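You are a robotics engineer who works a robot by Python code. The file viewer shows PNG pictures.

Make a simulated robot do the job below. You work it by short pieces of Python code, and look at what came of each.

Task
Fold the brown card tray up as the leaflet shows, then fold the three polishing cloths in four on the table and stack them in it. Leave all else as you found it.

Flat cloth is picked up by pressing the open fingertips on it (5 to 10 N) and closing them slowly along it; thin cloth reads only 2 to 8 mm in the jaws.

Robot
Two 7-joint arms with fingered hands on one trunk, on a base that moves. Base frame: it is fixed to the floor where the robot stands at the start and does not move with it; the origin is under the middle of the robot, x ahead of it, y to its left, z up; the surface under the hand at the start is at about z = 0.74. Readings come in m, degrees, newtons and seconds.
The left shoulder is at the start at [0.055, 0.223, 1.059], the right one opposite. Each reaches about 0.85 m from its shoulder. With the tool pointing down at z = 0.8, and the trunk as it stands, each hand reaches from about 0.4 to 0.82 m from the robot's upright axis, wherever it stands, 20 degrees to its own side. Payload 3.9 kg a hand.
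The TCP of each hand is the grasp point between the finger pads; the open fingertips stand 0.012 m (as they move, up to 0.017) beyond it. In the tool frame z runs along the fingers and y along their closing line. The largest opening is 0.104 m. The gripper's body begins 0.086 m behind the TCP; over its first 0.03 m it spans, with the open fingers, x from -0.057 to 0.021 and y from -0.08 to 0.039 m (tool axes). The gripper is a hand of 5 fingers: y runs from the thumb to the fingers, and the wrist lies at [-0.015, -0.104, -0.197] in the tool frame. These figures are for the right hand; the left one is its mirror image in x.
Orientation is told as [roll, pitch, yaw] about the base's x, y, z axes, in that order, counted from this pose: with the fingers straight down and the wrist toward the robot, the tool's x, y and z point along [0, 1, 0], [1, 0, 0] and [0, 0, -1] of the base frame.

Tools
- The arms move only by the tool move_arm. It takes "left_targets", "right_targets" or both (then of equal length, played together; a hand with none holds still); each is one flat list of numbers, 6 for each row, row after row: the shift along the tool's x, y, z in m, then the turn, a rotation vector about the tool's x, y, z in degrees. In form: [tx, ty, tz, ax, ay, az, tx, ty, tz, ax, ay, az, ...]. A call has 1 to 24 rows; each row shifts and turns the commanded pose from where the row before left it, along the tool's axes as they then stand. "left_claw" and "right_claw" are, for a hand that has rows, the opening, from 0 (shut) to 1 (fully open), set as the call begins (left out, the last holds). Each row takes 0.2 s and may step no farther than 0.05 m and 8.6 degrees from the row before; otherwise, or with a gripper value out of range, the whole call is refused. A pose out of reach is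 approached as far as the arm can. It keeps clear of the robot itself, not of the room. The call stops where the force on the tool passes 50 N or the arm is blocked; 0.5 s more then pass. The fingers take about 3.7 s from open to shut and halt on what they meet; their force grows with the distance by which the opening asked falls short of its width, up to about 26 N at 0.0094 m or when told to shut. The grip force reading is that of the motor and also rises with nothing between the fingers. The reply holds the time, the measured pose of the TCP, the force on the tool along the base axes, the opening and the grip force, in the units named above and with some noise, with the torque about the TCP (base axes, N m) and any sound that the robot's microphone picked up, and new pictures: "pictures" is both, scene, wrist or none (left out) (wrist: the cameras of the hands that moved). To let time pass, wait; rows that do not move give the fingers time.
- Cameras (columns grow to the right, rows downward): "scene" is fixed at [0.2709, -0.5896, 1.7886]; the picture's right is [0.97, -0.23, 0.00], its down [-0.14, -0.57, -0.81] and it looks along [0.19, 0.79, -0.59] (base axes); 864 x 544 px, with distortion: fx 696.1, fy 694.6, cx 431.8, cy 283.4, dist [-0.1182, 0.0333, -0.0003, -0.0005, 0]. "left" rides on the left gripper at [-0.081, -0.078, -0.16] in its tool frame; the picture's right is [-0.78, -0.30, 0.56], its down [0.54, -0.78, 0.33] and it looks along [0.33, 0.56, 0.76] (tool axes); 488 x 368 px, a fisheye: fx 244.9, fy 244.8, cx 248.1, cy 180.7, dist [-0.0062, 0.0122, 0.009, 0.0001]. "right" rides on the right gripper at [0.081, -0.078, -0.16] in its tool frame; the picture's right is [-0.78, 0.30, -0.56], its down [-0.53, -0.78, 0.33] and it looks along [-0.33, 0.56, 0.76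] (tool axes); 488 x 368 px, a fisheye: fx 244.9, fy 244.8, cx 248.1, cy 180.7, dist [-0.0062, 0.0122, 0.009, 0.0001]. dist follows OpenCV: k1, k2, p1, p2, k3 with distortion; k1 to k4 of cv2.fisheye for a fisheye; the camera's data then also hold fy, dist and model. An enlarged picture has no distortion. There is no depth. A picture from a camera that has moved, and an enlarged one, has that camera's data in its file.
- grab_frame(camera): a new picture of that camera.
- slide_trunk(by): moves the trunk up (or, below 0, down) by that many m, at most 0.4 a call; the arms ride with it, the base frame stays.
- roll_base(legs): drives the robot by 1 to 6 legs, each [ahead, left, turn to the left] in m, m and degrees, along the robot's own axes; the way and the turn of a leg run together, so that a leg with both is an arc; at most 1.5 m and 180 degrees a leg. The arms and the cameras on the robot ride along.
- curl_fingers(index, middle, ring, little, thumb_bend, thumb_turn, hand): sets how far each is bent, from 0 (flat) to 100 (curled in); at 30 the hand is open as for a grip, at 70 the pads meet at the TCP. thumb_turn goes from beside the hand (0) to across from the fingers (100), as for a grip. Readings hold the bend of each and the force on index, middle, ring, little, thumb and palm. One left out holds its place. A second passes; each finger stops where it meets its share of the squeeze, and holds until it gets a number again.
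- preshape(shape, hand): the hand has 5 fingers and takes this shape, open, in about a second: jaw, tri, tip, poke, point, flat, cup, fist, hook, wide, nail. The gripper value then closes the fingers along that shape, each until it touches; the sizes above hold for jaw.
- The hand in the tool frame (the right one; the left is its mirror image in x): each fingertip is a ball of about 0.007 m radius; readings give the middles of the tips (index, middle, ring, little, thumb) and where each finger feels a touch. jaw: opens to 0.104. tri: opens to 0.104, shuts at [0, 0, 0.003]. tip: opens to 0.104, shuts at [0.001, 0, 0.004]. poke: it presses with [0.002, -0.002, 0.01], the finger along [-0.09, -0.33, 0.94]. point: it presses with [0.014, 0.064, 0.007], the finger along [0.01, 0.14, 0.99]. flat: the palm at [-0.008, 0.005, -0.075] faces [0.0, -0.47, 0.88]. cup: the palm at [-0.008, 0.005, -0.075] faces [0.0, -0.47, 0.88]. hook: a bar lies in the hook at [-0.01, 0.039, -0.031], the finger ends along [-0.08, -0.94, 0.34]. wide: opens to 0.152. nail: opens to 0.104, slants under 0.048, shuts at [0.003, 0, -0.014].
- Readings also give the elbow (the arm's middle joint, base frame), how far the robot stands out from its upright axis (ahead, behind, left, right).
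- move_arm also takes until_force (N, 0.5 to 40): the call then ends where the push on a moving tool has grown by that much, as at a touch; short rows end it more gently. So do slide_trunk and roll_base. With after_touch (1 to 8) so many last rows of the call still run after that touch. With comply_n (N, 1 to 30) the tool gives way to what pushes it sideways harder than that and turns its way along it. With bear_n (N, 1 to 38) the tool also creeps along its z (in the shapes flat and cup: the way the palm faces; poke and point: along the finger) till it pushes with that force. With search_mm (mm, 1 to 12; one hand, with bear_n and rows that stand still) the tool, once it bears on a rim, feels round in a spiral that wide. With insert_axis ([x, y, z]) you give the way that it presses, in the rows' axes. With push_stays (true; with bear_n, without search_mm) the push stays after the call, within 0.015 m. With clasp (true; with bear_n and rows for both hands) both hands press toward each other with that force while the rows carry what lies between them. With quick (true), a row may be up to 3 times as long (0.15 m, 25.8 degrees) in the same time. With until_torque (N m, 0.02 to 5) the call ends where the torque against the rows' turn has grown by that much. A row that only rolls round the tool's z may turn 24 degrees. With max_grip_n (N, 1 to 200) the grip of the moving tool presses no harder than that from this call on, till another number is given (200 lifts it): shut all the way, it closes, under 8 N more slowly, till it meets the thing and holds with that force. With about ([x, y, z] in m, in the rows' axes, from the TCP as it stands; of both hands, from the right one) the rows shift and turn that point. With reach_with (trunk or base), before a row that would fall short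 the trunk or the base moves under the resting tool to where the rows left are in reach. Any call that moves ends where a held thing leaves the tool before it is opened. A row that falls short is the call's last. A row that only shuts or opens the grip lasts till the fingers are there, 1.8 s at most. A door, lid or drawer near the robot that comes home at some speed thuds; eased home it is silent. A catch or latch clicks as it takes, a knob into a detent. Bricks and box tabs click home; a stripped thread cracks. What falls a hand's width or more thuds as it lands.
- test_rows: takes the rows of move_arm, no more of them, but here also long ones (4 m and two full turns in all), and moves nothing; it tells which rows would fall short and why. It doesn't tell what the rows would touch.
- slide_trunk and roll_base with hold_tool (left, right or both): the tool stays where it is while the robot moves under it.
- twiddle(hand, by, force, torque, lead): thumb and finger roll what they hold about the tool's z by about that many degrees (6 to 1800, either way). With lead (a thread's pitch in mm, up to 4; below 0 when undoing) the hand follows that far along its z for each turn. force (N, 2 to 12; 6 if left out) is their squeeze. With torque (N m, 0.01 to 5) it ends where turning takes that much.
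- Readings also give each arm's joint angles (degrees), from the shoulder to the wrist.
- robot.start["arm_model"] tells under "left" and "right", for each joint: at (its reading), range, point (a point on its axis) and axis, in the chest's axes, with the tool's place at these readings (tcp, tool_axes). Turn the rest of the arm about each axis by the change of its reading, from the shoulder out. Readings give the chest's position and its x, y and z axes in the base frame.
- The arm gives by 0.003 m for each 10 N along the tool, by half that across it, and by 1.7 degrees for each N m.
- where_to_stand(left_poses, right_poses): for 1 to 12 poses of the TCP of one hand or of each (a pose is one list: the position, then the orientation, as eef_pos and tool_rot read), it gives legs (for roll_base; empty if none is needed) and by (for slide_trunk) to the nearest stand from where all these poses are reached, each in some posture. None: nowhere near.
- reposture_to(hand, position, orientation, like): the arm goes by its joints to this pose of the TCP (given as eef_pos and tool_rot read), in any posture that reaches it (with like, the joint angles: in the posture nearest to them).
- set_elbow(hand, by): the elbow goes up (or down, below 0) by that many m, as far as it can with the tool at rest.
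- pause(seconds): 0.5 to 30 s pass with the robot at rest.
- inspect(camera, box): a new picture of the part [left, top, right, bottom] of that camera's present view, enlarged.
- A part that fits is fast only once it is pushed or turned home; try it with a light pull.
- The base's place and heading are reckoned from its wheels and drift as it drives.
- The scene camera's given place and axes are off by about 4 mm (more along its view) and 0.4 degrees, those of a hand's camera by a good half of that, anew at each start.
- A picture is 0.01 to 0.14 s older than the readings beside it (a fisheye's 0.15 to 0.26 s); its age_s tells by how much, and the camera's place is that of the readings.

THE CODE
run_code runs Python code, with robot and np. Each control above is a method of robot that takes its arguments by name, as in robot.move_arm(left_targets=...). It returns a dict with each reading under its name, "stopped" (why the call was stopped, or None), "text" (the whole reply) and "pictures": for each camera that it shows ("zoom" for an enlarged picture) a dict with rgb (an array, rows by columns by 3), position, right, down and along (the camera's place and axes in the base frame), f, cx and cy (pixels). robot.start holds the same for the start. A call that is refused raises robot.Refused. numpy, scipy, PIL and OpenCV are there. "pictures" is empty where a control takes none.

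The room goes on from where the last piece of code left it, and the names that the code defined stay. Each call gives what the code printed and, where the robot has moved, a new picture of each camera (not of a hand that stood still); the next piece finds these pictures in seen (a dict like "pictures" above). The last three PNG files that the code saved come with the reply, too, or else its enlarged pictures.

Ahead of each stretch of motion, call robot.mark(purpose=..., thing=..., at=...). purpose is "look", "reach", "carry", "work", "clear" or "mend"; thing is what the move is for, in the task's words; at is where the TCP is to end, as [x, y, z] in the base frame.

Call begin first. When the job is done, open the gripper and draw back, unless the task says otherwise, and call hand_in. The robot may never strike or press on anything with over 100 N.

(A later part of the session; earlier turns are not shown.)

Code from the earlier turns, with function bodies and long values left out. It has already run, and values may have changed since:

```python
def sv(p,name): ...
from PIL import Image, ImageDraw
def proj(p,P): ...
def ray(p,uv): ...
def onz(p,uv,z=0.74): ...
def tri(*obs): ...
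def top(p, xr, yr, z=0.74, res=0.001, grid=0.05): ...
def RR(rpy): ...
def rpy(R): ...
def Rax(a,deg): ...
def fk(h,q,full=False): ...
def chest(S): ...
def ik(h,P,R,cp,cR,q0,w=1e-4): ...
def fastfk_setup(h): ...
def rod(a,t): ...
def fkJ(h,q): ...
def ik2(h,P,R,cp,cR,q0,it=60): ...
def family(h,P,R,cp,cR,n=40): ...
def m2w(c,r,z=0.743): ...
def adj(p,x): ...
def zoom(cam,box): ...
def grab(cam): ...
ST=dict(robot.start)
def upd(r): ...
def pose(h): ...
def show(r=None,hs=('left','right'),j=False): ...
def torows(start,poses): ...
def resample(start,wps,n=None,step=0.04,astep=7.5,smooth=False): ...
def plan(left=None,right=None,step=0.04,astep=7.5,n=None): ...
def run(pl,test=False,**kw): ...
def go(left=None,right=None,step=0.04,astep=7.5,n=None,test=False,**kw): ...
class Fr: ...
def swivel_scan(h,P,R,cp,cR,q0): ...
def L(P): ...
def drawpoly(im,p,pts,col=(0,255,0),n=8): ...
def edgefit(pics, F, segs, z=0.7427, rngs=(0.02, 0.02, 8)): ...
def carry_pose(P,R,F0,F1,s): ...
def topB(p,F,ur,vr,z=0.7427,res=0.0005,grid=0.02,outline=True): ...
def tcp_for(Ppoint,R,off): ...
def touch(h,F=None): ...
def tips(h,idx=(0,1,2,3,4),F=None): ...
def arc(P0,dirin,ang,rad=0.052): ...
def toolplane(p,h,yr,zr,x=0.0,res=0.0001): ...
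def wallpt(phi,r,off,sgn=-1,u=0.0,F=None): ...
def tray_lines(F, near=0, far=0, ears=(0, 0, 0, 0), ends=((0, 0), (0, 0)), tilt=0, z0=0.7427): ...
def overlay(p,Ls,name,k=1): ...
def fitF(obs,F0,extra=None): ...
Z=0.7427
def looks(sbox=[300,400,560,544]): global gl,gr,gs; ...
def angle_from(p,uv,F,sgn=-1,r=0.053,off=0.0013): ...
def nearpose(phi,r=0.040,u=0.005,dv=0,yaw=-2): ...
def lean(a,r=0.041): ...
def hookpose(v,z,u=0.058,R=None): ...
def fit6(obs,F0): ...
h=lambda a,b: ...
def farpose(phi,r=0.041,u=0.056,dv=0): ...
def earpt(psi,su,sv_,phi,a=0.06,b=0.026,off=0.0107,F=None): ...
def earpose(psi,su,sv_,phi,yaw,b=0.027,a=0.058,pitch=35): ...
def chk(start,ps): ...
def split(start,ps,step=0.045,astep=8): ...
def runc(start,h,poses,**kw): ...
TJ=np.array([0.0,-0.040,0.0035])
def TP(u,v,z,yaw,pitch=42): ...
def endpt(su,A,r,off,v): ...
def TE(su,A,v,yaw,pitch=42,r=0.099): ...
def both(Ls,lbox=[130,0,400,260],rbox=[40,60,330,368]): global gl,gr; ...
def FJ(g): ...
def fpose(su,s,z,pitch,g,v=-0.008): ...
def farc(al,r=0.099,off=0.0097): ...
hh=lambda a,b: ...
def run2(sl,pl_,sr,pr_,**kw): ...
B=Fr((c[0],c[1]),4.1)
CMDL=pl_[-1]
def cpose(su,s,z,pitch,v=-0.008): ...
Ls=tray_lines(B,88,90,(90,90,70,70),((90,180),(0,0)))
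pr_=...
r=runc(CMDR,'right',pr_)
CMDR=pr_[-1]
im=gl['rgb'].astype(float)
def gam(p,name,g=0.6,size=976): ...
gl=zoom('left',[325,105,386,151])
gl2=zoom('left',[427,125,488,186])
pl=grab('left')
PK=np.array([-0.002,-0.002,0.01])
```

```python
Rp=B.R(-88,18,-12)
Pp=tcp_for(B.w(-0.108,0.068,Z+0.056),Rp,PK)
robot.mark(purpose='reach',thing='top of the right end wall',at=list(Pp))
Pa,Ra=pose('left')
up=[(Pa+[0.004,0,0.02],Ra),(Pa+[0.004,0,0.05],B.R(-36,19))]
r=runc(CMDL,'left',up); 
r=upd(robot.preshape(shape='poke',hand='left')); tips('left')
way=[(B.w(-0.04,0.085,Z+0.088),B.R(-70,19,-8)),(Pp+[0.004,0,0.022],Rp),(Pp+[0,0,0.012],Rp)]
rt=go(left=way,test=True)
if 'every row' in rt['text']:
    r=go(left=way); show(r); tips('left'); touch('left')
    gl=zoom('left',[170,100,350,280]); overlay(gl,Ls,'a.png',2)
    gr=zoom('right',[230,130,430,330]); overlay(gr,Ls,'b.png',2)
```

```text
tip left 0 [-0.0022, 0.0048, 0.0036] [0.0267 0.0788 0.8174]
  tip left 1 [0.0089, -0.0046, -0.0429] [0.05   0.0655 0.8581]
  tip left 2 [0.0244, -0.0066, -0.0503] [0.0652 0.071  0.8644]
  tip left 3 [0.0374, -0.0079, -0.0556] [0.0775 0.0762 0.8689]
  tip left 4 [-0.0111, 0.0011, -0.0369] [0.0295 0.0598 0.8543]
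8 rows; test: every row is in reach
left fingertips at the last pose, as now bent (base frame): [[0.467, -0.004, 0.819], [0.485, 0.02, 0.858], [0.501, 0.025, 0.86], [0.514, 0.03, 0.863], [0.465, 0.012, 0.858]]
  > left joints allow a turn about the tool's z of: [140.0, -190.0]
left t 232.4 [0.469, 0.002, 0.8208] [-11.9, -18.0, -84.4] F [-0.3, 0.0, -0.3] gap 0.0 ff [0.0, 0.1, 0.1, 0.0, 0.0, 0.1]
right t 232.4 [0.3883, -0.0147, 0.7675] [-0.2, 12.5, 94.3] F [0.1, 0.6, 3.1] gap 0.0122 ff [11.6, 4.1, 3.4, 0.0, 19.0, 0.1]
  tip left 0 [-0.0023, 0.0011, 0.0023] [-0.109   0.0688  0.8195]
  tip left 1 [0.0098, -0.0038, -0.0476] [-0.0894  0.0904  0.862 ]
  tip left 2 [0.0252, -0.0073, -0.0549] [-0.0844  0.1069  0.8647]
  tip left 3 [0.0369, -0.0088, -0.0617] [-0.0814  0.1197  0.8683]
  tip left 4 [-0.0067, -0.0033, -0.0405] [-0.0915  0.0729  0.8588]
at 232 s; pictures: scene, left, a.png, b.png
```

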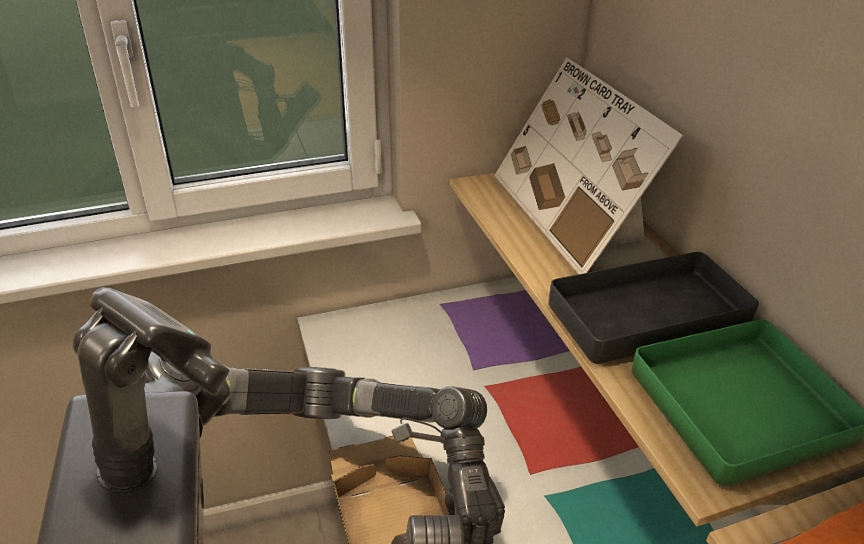

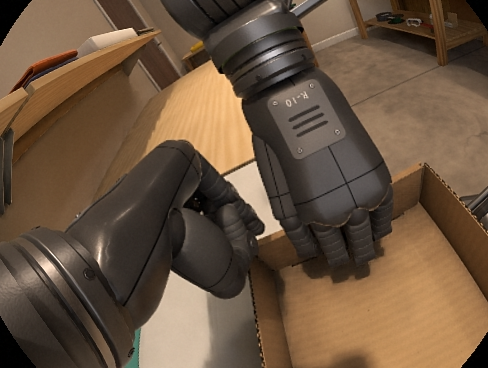

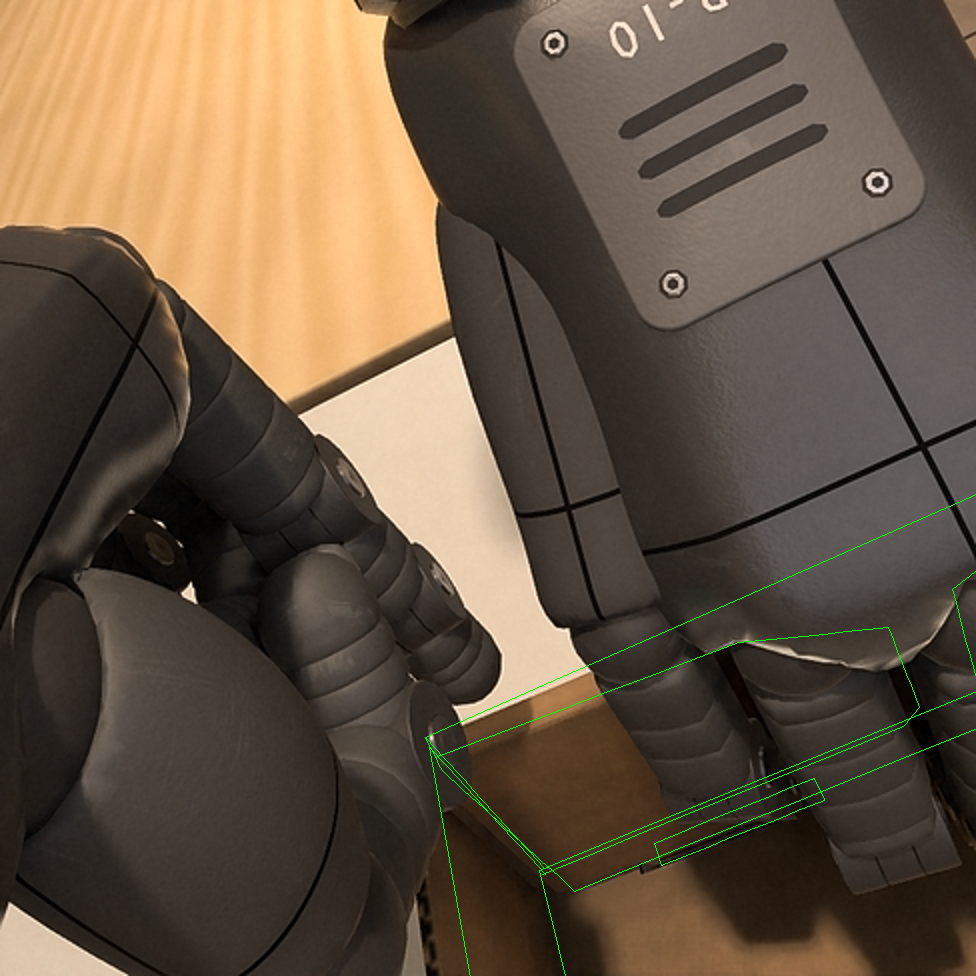

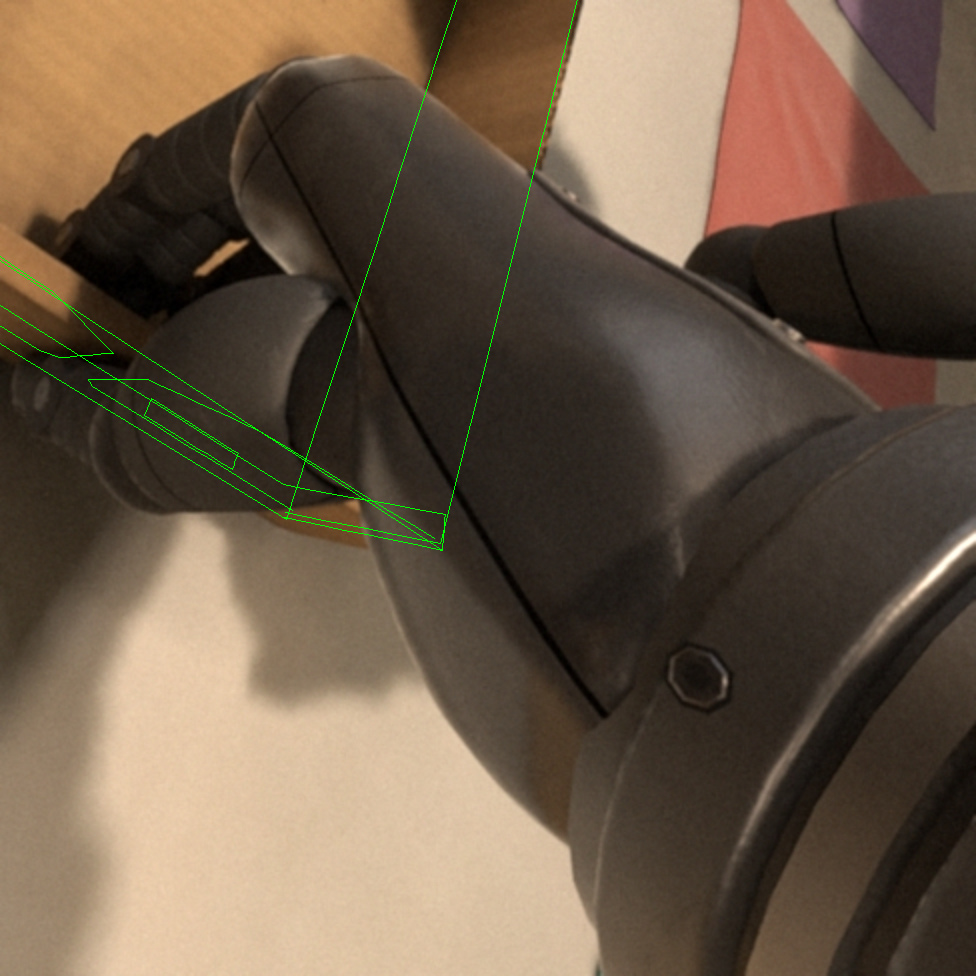

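```python
for uv in [(500,706),(585,673),(520,738),(600,708)]: print(uv,np.round(B.l(onz(gl,hh(*uv),Z+0.056)),4))
print('tip px',proj(gl,pose('left')[0]+pose('left')[1]@np.array(ST['left_fingertips'][0]))*2)
print(ST['robot x, y, heading'],ST['chest position'])
```

```text
(500, 706) [-0.1097  0.071   0.7987]
(585, 673) [-0.1088  0.0549  0.7987]
(520, 738) [-0.1018  0.0689  0.7987]
(600, 708) [-0.101   0.0543  0.7987]
tip px [459.4757 638.0597]
[0.0027, -0.0011, 0.1] [0.0171, 0.0002, 1.0652]
at 232 s; pictures: none, as the robot has not moved
```

```python
Pa,Ra=pose('left'); Pt=Pa+B.u*0.001+[0,0,-0.013]
robot.mark(purpose='work',thing='top of the right end wall',at=list(Pt))
r=runc((Pa,Ra),'left',[(Pa+B.u*0.001+[0,0,-0.008],Ra),(Pt,Ra)]); show(r); touch('left')
r=upd(robot.move_arm(left_targets=[0]*6*8,bear_n=30,push_stays=True)); show(r); touch('left'); tips('left',(0,))
gl=zoom('left',[350,190,440,280]); gam(gl,'a.png')
```

```text
> left joints allow a turn about the tool's z of: [140.0, -190.0]
left t 234.1 [0.469, 0.0027, 0.8078] [-11.9, -18.0, -84.2] F [0.0, 0.4, -0.5] gap 0.0 ff [0.1, 0.0, 0.0, 0.0, 0.1, 0.0]
right t 234.1 [0.3883, -0.0147, 0.7676] [-0.2, 12.4, 94.3] F [0.0, 0.9, 3.4] gap 0.0115 ff [11.1, 5.1, 3.1, 0.0, 18.7, 0.1]
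  > left joints allow a turn about the tool's z of: [140.0, -130.0]
left t 236.3 [0.4685, 0.0018, 0.804] [-11.4, -19.3, -84.3] F [1.0, 0.8, 28.5] gap 0.0 ff [28.3, 0.0, 0.0, 0.0, 0.0, 0.1]
right t 236.3 [0.3881, -0.0148, 0.7673] [-0.2, 12.5, 94.2] F [2.2, 1.4, 2.5] gap 0.0115 ff [11.1, 5.0, 3.4, 0.0, 18.4, 0.0]
  touch left 0 [0.0027, 0.0018, 0.0083] [-0.112   0.0721  0.7964]
  tip left 0 [-0.0019, -0.0012, 0.0032] [-0.1073  0.0685  0.801 ]
at 236 s; pictures: scene, left, a.png
```

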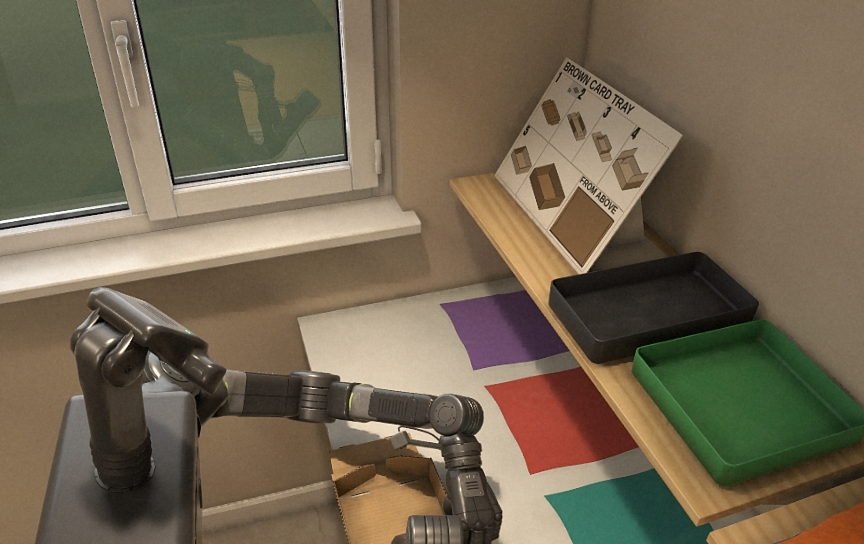

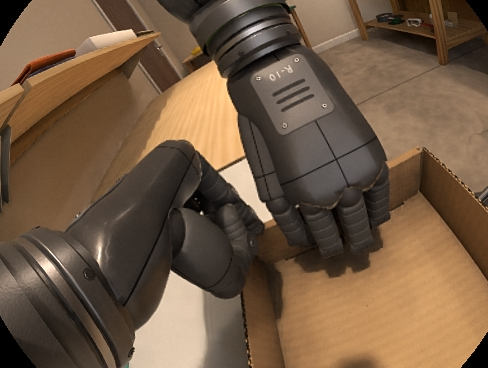

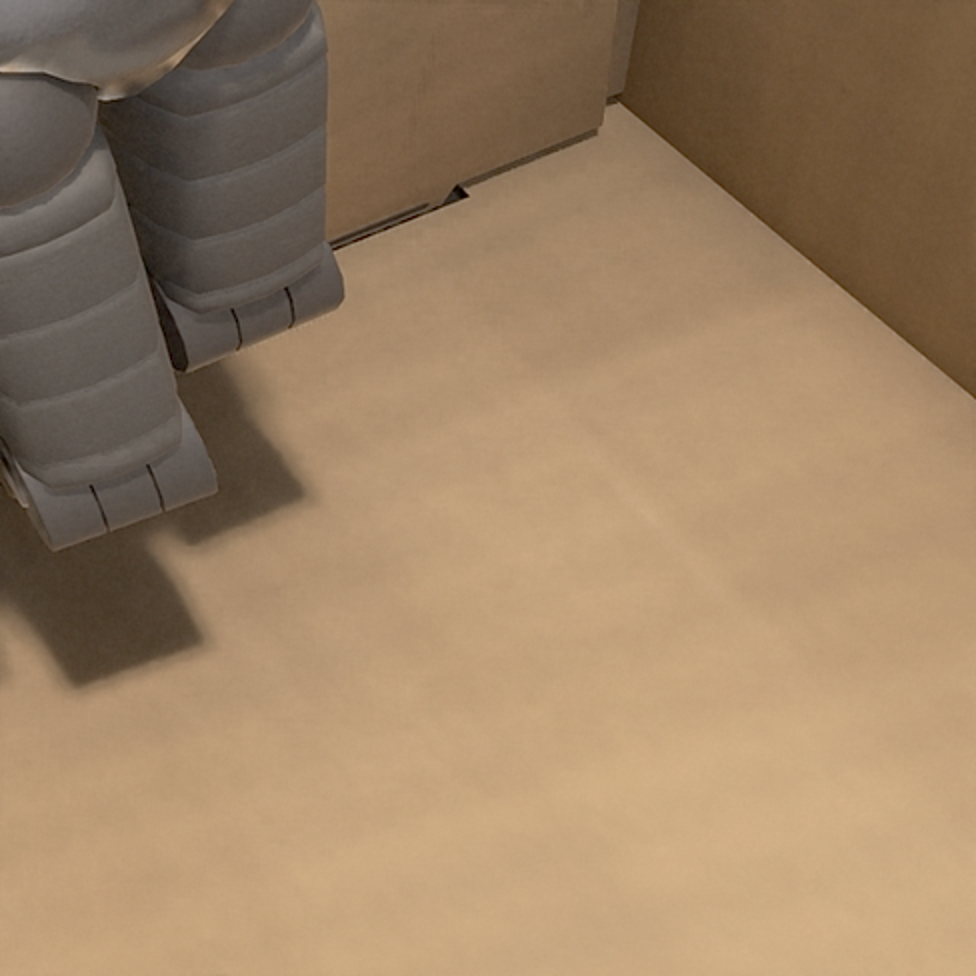

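```python
Pa,Ra=pose('left')
d=Ra.T@(B.u*0.0011)
r=upd(robot.move_arm(left_targets=(list(d)+[0,0,0])*4+[0]*6*4,bear_n=30,push_stays=True)); show(r); touch('left'); tips('left',(0,))
print([l for l in r['text'].split('\n') if not l.startswith(('left_','right_'))])
gl=zoom('left',[370,180,431,241]); gam(gl,'a.png')
gl2=zoom('left',[235,200,315,280]); gam(gl2,'b.png')
```

```text
> left joints allow a turn about the tool's z of: [140.0, -130.0]
left t 238.0 [0.4677, 0.0056, 0.8037] [-11.3, -19.6, -84.4] F [0.2, 0.5, 30.1] gap 0.0 ff [30.5, 0.0, 0.0, 0.0, 0.0, 0.0]
right t 238.0 [0.3878, -0.0149, 0.7673] [-0.3, 12.6, 94.2] F [2.4, 1.6, 1.1] gap 0.012 ff [11.1, 5.3, 3.4, 0.1, 18.4, 0.0]
  touch left 0 [0.0033, 0.0056, 0.0097] [-0.1123  0.072   0.796 ]
  tip left 0 [-0.0015, 0.0029, 0.0048] [-0.1079  0.0682  0.8005]
['time: 238.0', "left joints allow a turn about the tool's z of: [140.0, -130.0]", 'trunk travel left (down, up): [-0.183, 0.209]', 'robot x, y, heading: [0.0027, -0.0011, 0.1]', 'stands out: [0.56, 0.42, 0.44, 0.43]', 'chest position: [0.0146, 0.0005, 1.0653]', 'chest axes: [[0.988, -0.0001, -0.1545], [0.0, 1.0, -0.0004], [0.1545, 0.0004, 0.988]]']
at 238 s; pictures: scene, left, a.png, b.png
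```

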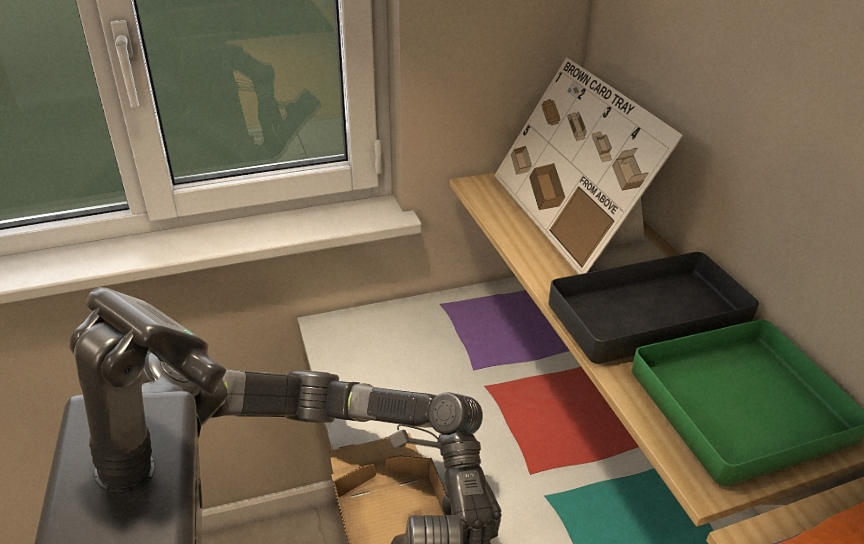

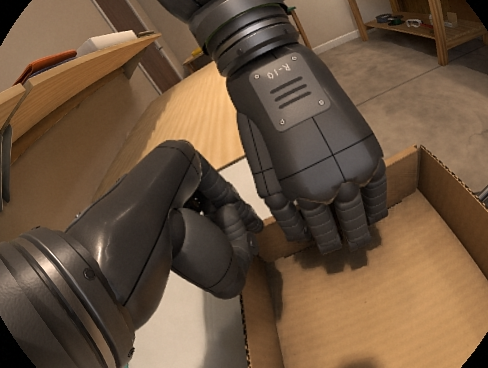

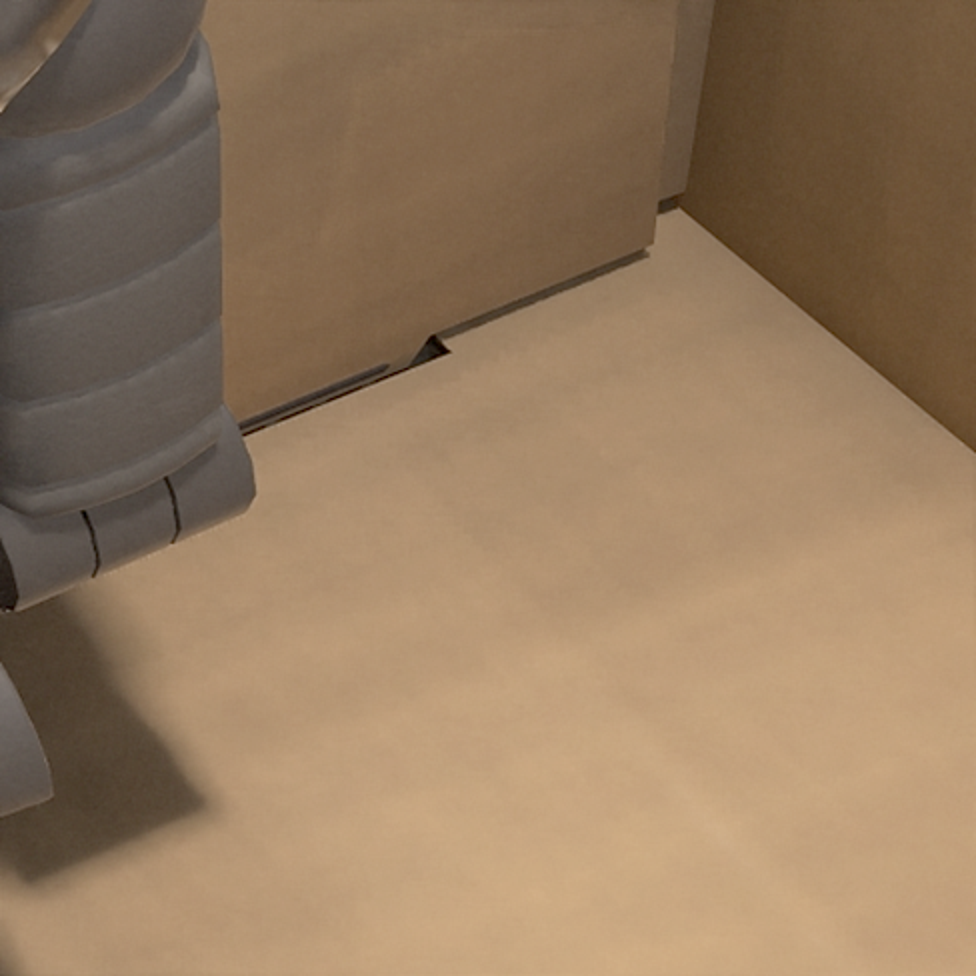

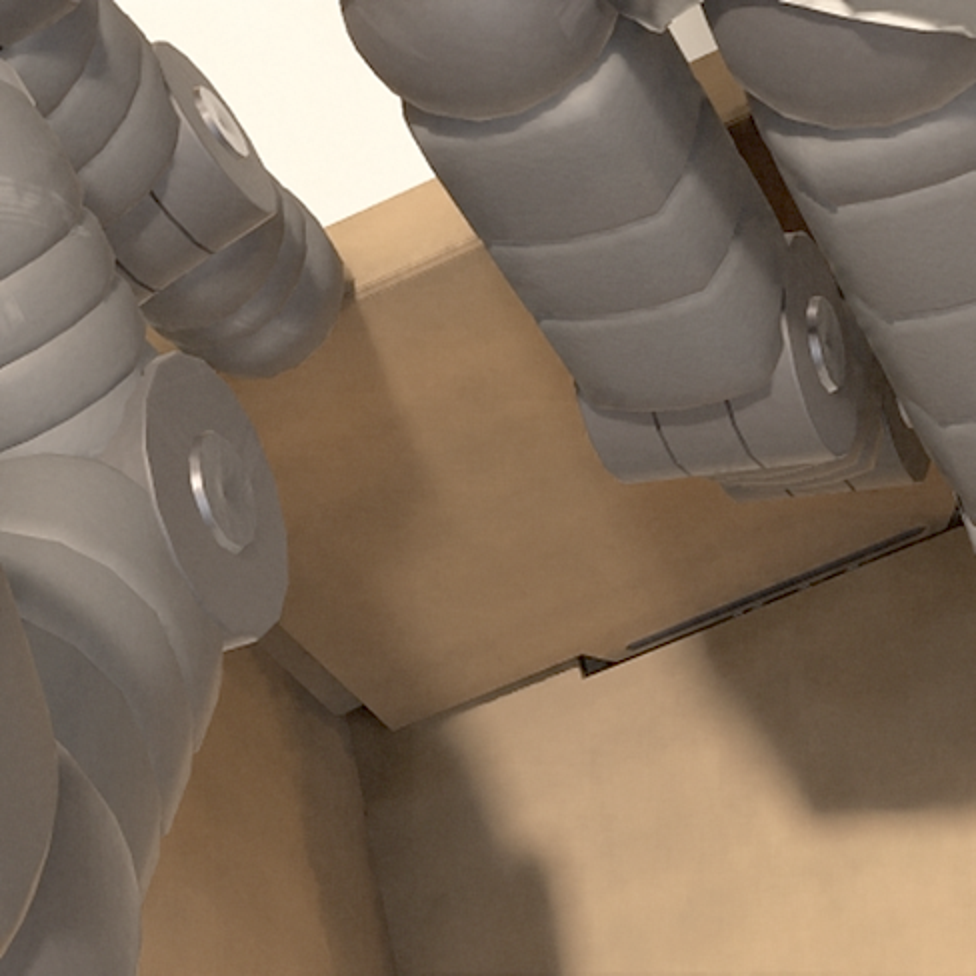

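```python
Pa,Ra=pose('left'); print(np.round(B.l(Pa),4))
rows=[]
for d in ([0,0,0.008],[0,0,0.006],list(B.u*0.0018)): rows+=list(Ra.T@np.array(d,float))+[0,0,0]
r=upd(robot.move_arm(left_targets=rows)); show(r,('left',)); touch('left'); tips('left',(0,)); print(np.round(B.l(pose('left')[0]),4))
```

```text
[-0.1036  0.0705  0.8037]
  > left joints allow a turn about the tool's z of: [140.0, -190.0]
  > heard: click, click
left t 239.1 [0.467, 0.0069, 0.8046] [-11.7, -18.5, -84.3] F [1.4, -3.2, 5.9] gap 0.0 ff [6.7, 0.0, 0.0, 0.0, 0.0, 0.0]
  touch left 0 [0.003, 0.005, 0.0089] [-0.1099  0.0712  0.7973]
  tip left 0 [-0.0024, 0.002, 0.0032] [-0.1051  0.0669  0.8027]
[-0.1023  0.0698  0.8046]
at 239 s; pictures: scene
```

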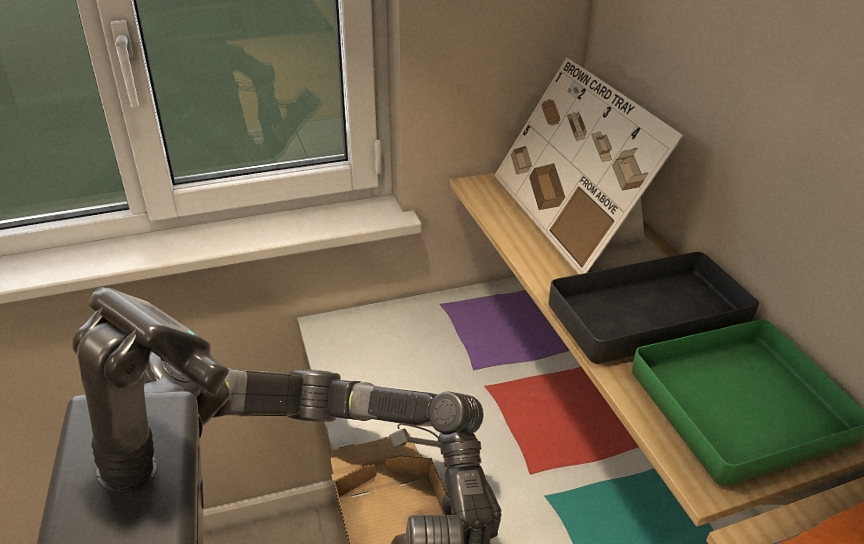

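```python
gl=zoom('left',[370,180,431,241]); gam(gl,'a.png')
gl2=zoom('left',[245,210,325,290]); gam(gl2,'b.png')
show(None,('right',))
```

```text
right t 239.1 [0.3881, -0.0149, 0.7673] [-0.2, 12.6, 94.3] F [-0.8, 2.6, 0.6] gap 0.0122 ff [11.2, 5.4, 3.7, 0.0, 18.0, 0.1]
at 239 s; pictures: a.png, b.png
```

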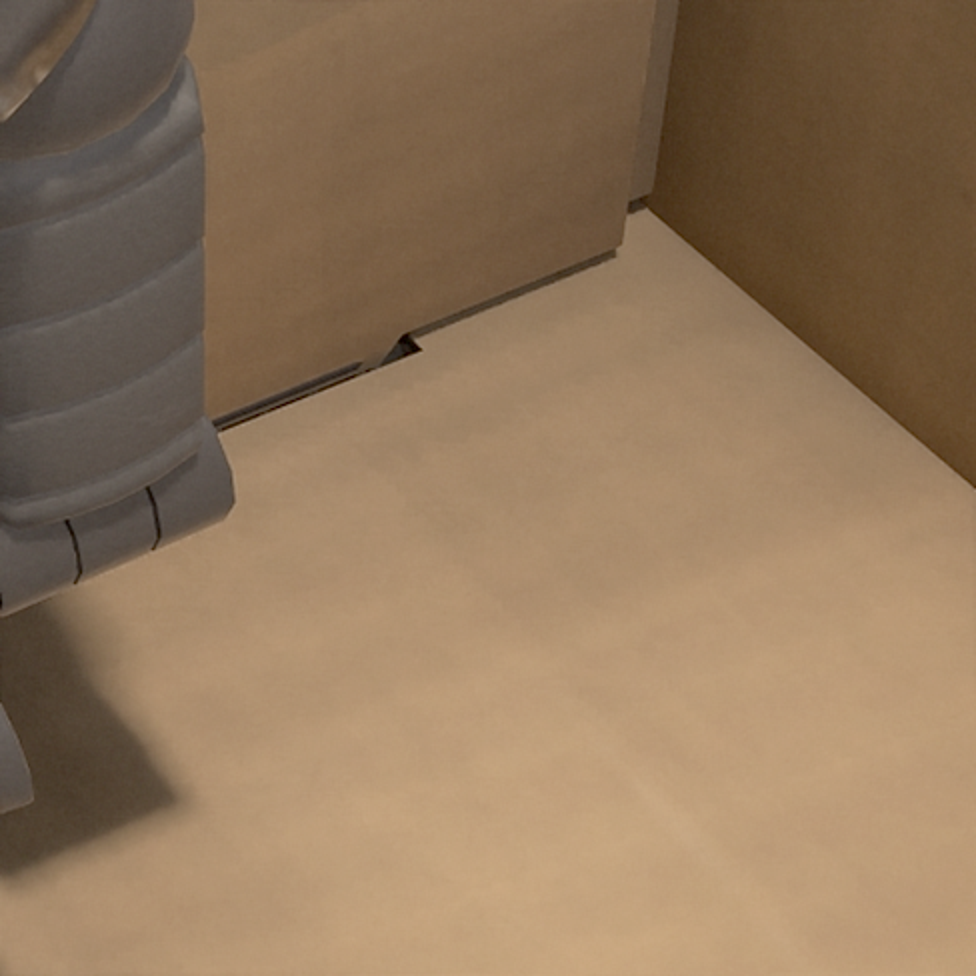

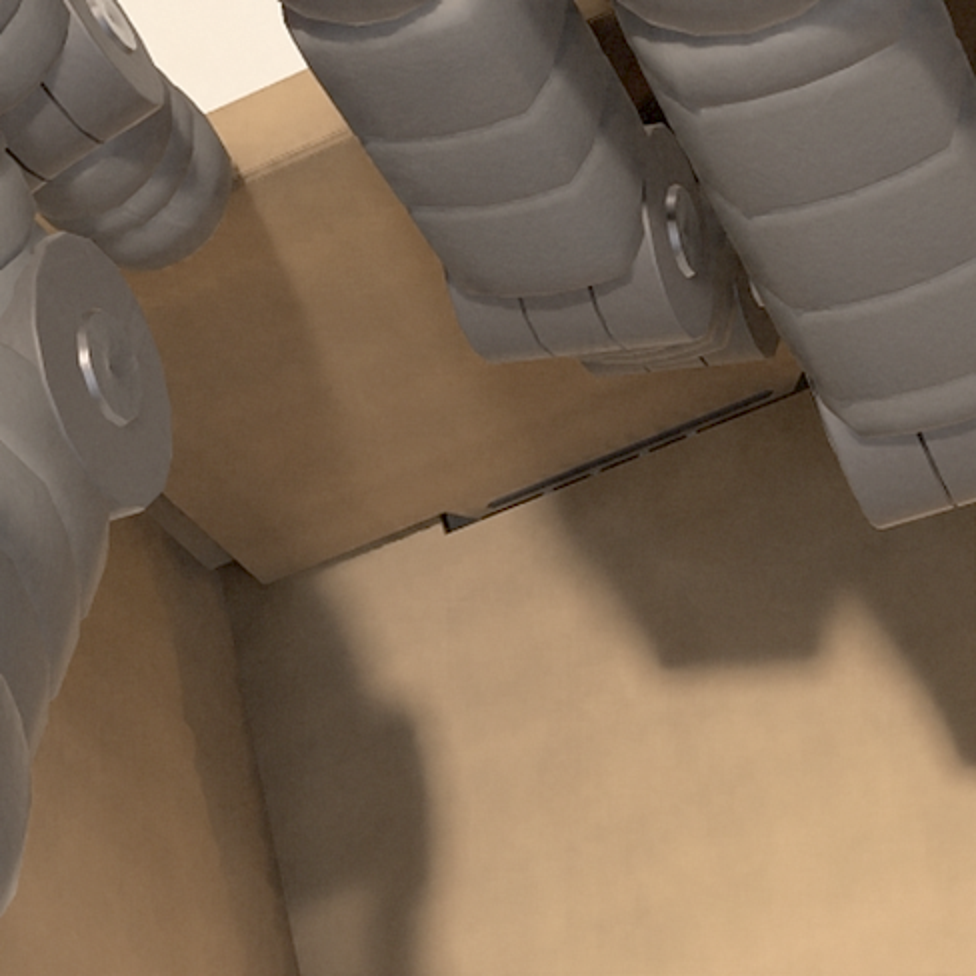

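```python
print(TJ,B.c,B.a)
for uv in [(0.225,-0.081),(0.213,-0.081),(0.165,-0.0865),(0.11,-0.0875),(-0.11,-0.0875)]:
    p_=B.w(*uv,Z); print(uv,p_.round(4),'overhang',round(0.3275-0.069*p_[1]-p_[0],4))
gs=zoom('scene',[290,410,480,530]); Ls=tray_lines(B,88,90,(90,90,70,70),((90,180),(0,0))); overlay(gs,Ls,'a.png',1)
```

```text
[ 0.     -0.04    0.0035] [0.39   0.1039 0.    ] 4.1
(0.225, -0.081) [0.2931 0.3226 0.7427] overhang 0.0121
(0.213, -0.081) [0.294  0.3106 0.7427] overhang 0.0121
(0.165, -0.0865) [0.2919 0.2623 0.7427] overhang 0.0175
(0.11, -0.0875) [0.2949 0.2074 0.7427] overhang 0.0183
(-0.11, -0.0875) [ 0.3106 -0.0121  0.7427] overhang 0.0177
at 239 s; pictures: a.png
```

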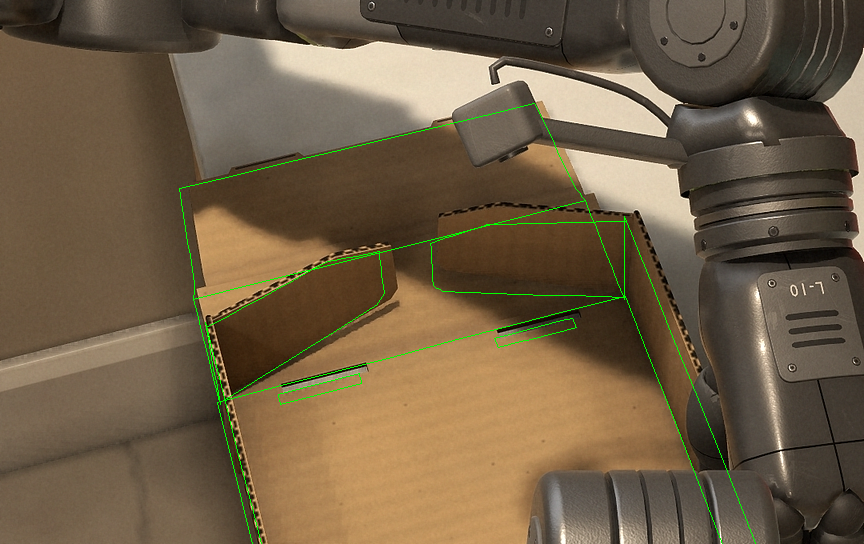

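```python
Pa,Ra=pose('left'); Pr,Rr=pose('right')
pl_=[(Pa+[0,0,0.015],Ra),(Pa+[0,0.008,0.04],Ra)]+resample((Pa+[0,0.008,0.04],Ra),[(B.w(0.07,0.02,Z+0.125),B.R(-76,30,0))],5)
pr_=[(Pr,Rr)]*2+[(Pr,Rax([0,0,1],3.5*k/4)@Rr) for k in (1,2,3,4,4)]
robot.mark(purpose='carry',thing='card tray',at=list(Pr))
r=run2((Pa,Ra),pl_,(Pr,Rr),pr_); show(r)
piv=B.w(-0.11,-0.008,0); cn=piv+Rax([0,0,1],3.5)@(B.c-piv); B=Fr(cn[:2],7.6); print(B.c)
r=upd(robot.preshape(shape='jaw',hand='left'))
Ls=tray_lines(B,88,90,(90,90,70,70),((90,180),(0,0)))
gs=zoom('scene',[280,410,490,544]); overlay(gs,Ls,'a.png',1)
gr=zoom('right',[140,0,400,260]); overlay(gr,Ls,'b.png',2)
```

```text
> left joints allow a turn about the tool's z of: [170.0, -30.0]
  > right joints allow a turn about the tool's z of: [160.0, -140.0]
left t 241.0 [0.4044, 0.1763, 0.8653] [-0.1, -29.3, -71.4] F [0.0, 0.3, 0.6] gap 0.0 ff [0.1, 0.0, 0.0, 0.1, 0.0, 0.0]
right t 241.0 [0.3879, -0.0142, 0.7671] [0.0, 12.3, 97.5] F [-1.2, 1.5, 3.0] gap 0.0122 ff [11.8, 4.3, 2.5, 0.0, 18.2, 0.0]
[0.3833 0.1037 0.    ]
at 244 s; pictures: scene, right, left, a.png, b.png
```

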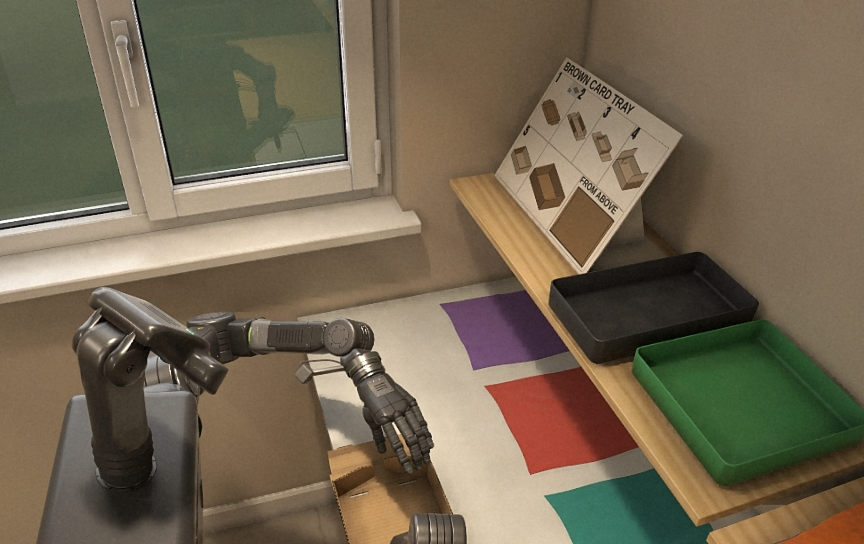

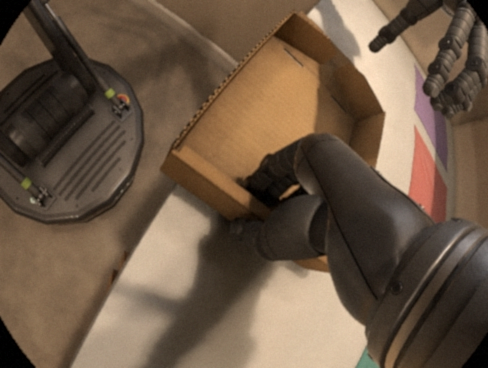

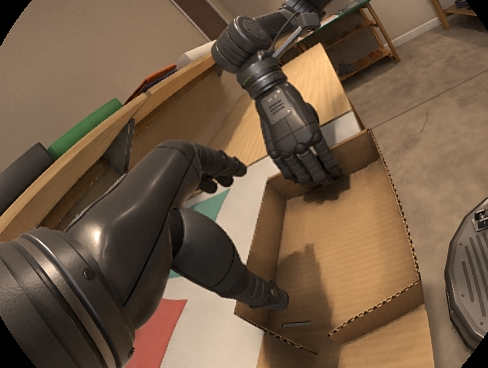

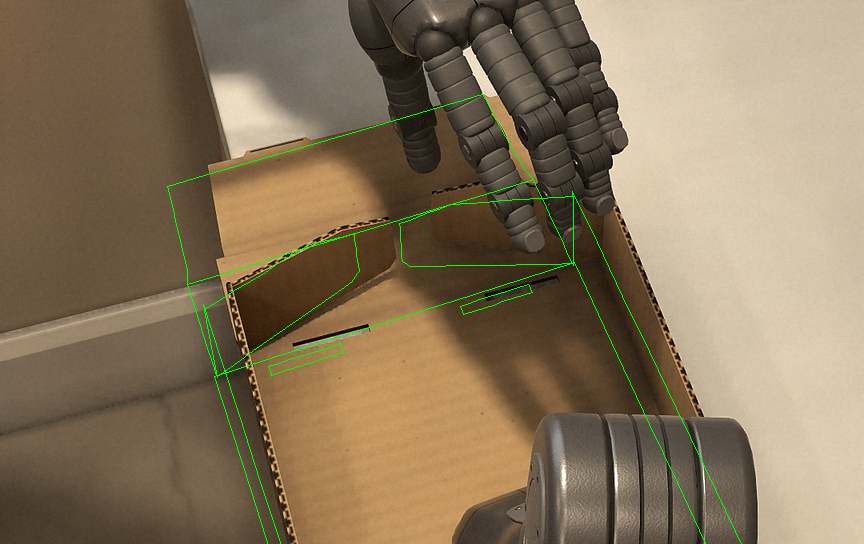

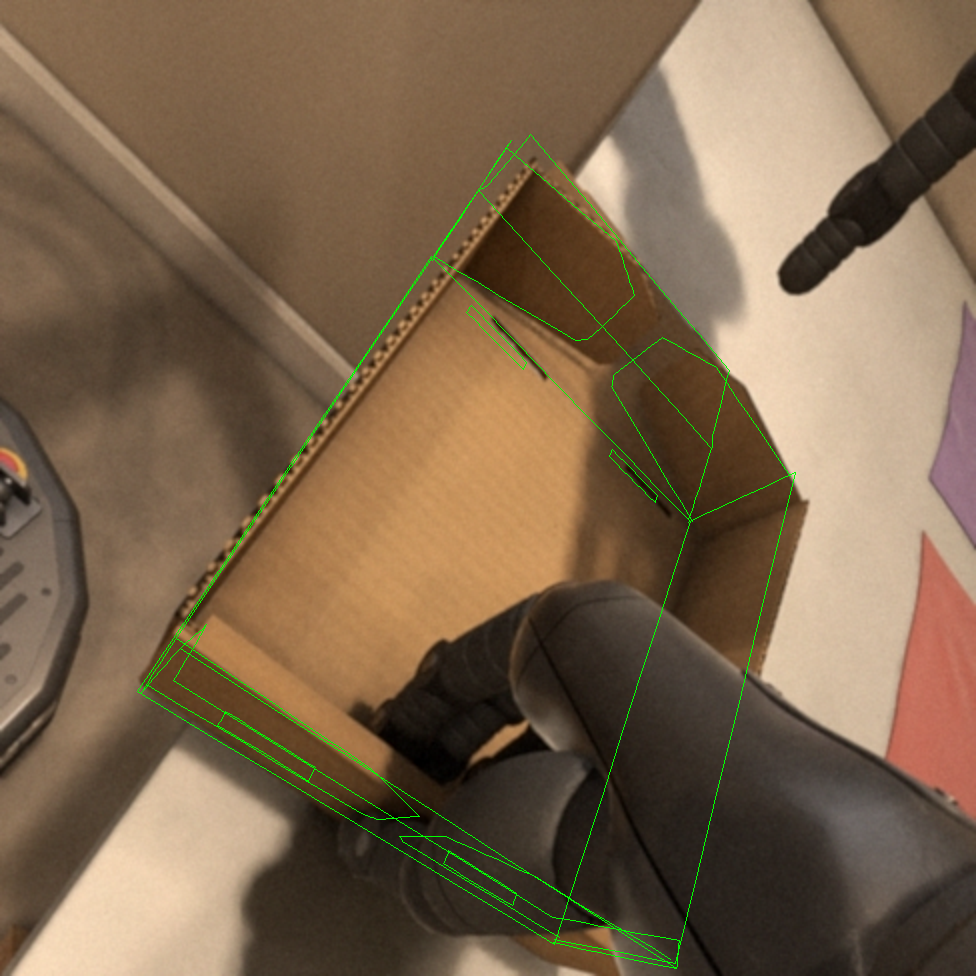

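```python
gl=zoom('left',[230,110,450,368]); gam(gl,'a.png',0.8)
print(gl['rgb'].shape)
print('scene near slot', np.round(B.l(onz(gs,(293,345),Z)),4), np.round(B.l(onz(gs,(368,324),Z)),4),'far',np.round(B.l(onz(gs,(557,276),Z)),4),'corner',np.round(B.l(onz(gs,(208,165),Z)),4))
print('right near slot', np.round(B.l(onz(gr,hh(494,318),Z)),4), np.round(B.l(onz(gr,hh(547,377),Z)),4),'far',np.round(B.l(onz(gr,hh(671,515),Z)),4))
print(tri((gs,(368,324)),(gr,hh(547,377))), tri((gs,(557,276)),(gr,hh(671,515))))
```

```text
(488, 488, 3)
scene near slot [ 0.1147 -0.0495  0.7427] [ 0.1134 -0.0139  0.7427] far [0.1072 0.0771 0.7427] corner [ 0.2318 -0.0594  0.7427]
right near slot [ 0.1124 -0.0517  0.7427] [ 0.1102 -0.0172  0.7427] far [0.1044 0.0746 0.7427]
(array([0.3539, 0.2192, 0.7365]), [np.float64(0.001089424838438007), np.float64(0.0010894248384378607)]) (array([0.4463, 0.2235, 0.7383]), [np.float64(5.975262701611002e-05), np.float64(5.97526270160633e-05)])
at 246 s; pictures: a.png
```

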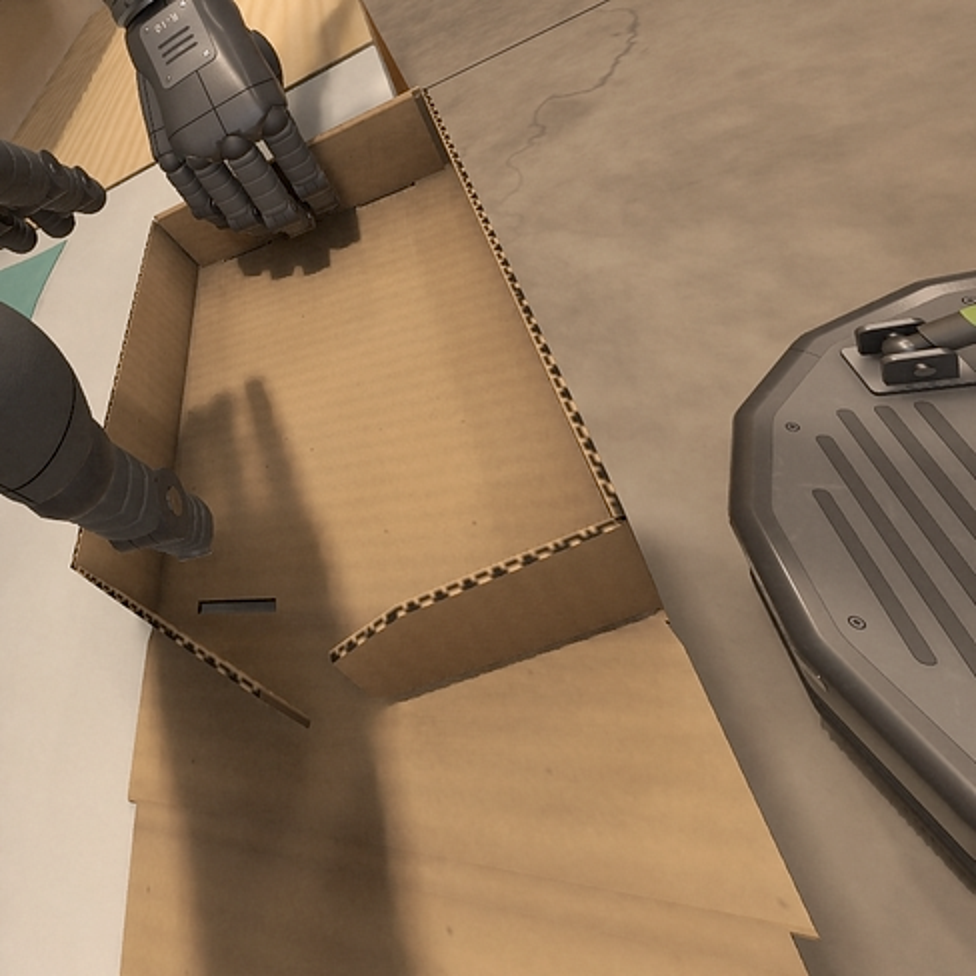

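```python
print(ST['right_torque'],ST['right_force'])
Pr,Rr=pose('right')
piv=Pr+Rr@np.array([0,0.008,0.002])
def about(P,R,piv,Q,d=(0,0,0)): return piv+Q@(P-piv)+np.array(d,float),Q@R
vax=B.v
pr_=[about(Pr,Rr,piv,Rax(Rr[:,0],-k*2.0),(0,0,0.0005*k)) for k in (1,2,3)]
print(rpy(pr_[-1][1]))
r=runc((Pr,Rr),'right',pr_); show(r,('right',)); print(ST['right_torque'])
gs=zoom('scene',[280,410,490,544]); overlay(gs,Ls,'a.png',1)
gr=zoom('right',[140,0,400,260]); overlay(gr,Ls,'b.png',2)
```

```text
[-0.03, -0.03, -0.02] [-0.8, 0.5, 3.1]
[ 0.   6.4 97.5]
  > right joints allow a turn about the tool's z of: [160.0, -130.0]
right t 248.8 [0.3884, -0.0154, 0.7669] [-0.2, 6.7, 97.7] F [-0.2, 0.2, 0.2] gap 0.012 ff [11.5, 3.6, 4.0, 0.1, 19.0, 0.0]
[-0.09, -0.03, -0.01]
at 251 s; pictures: scene, right, a.png, b.png
```

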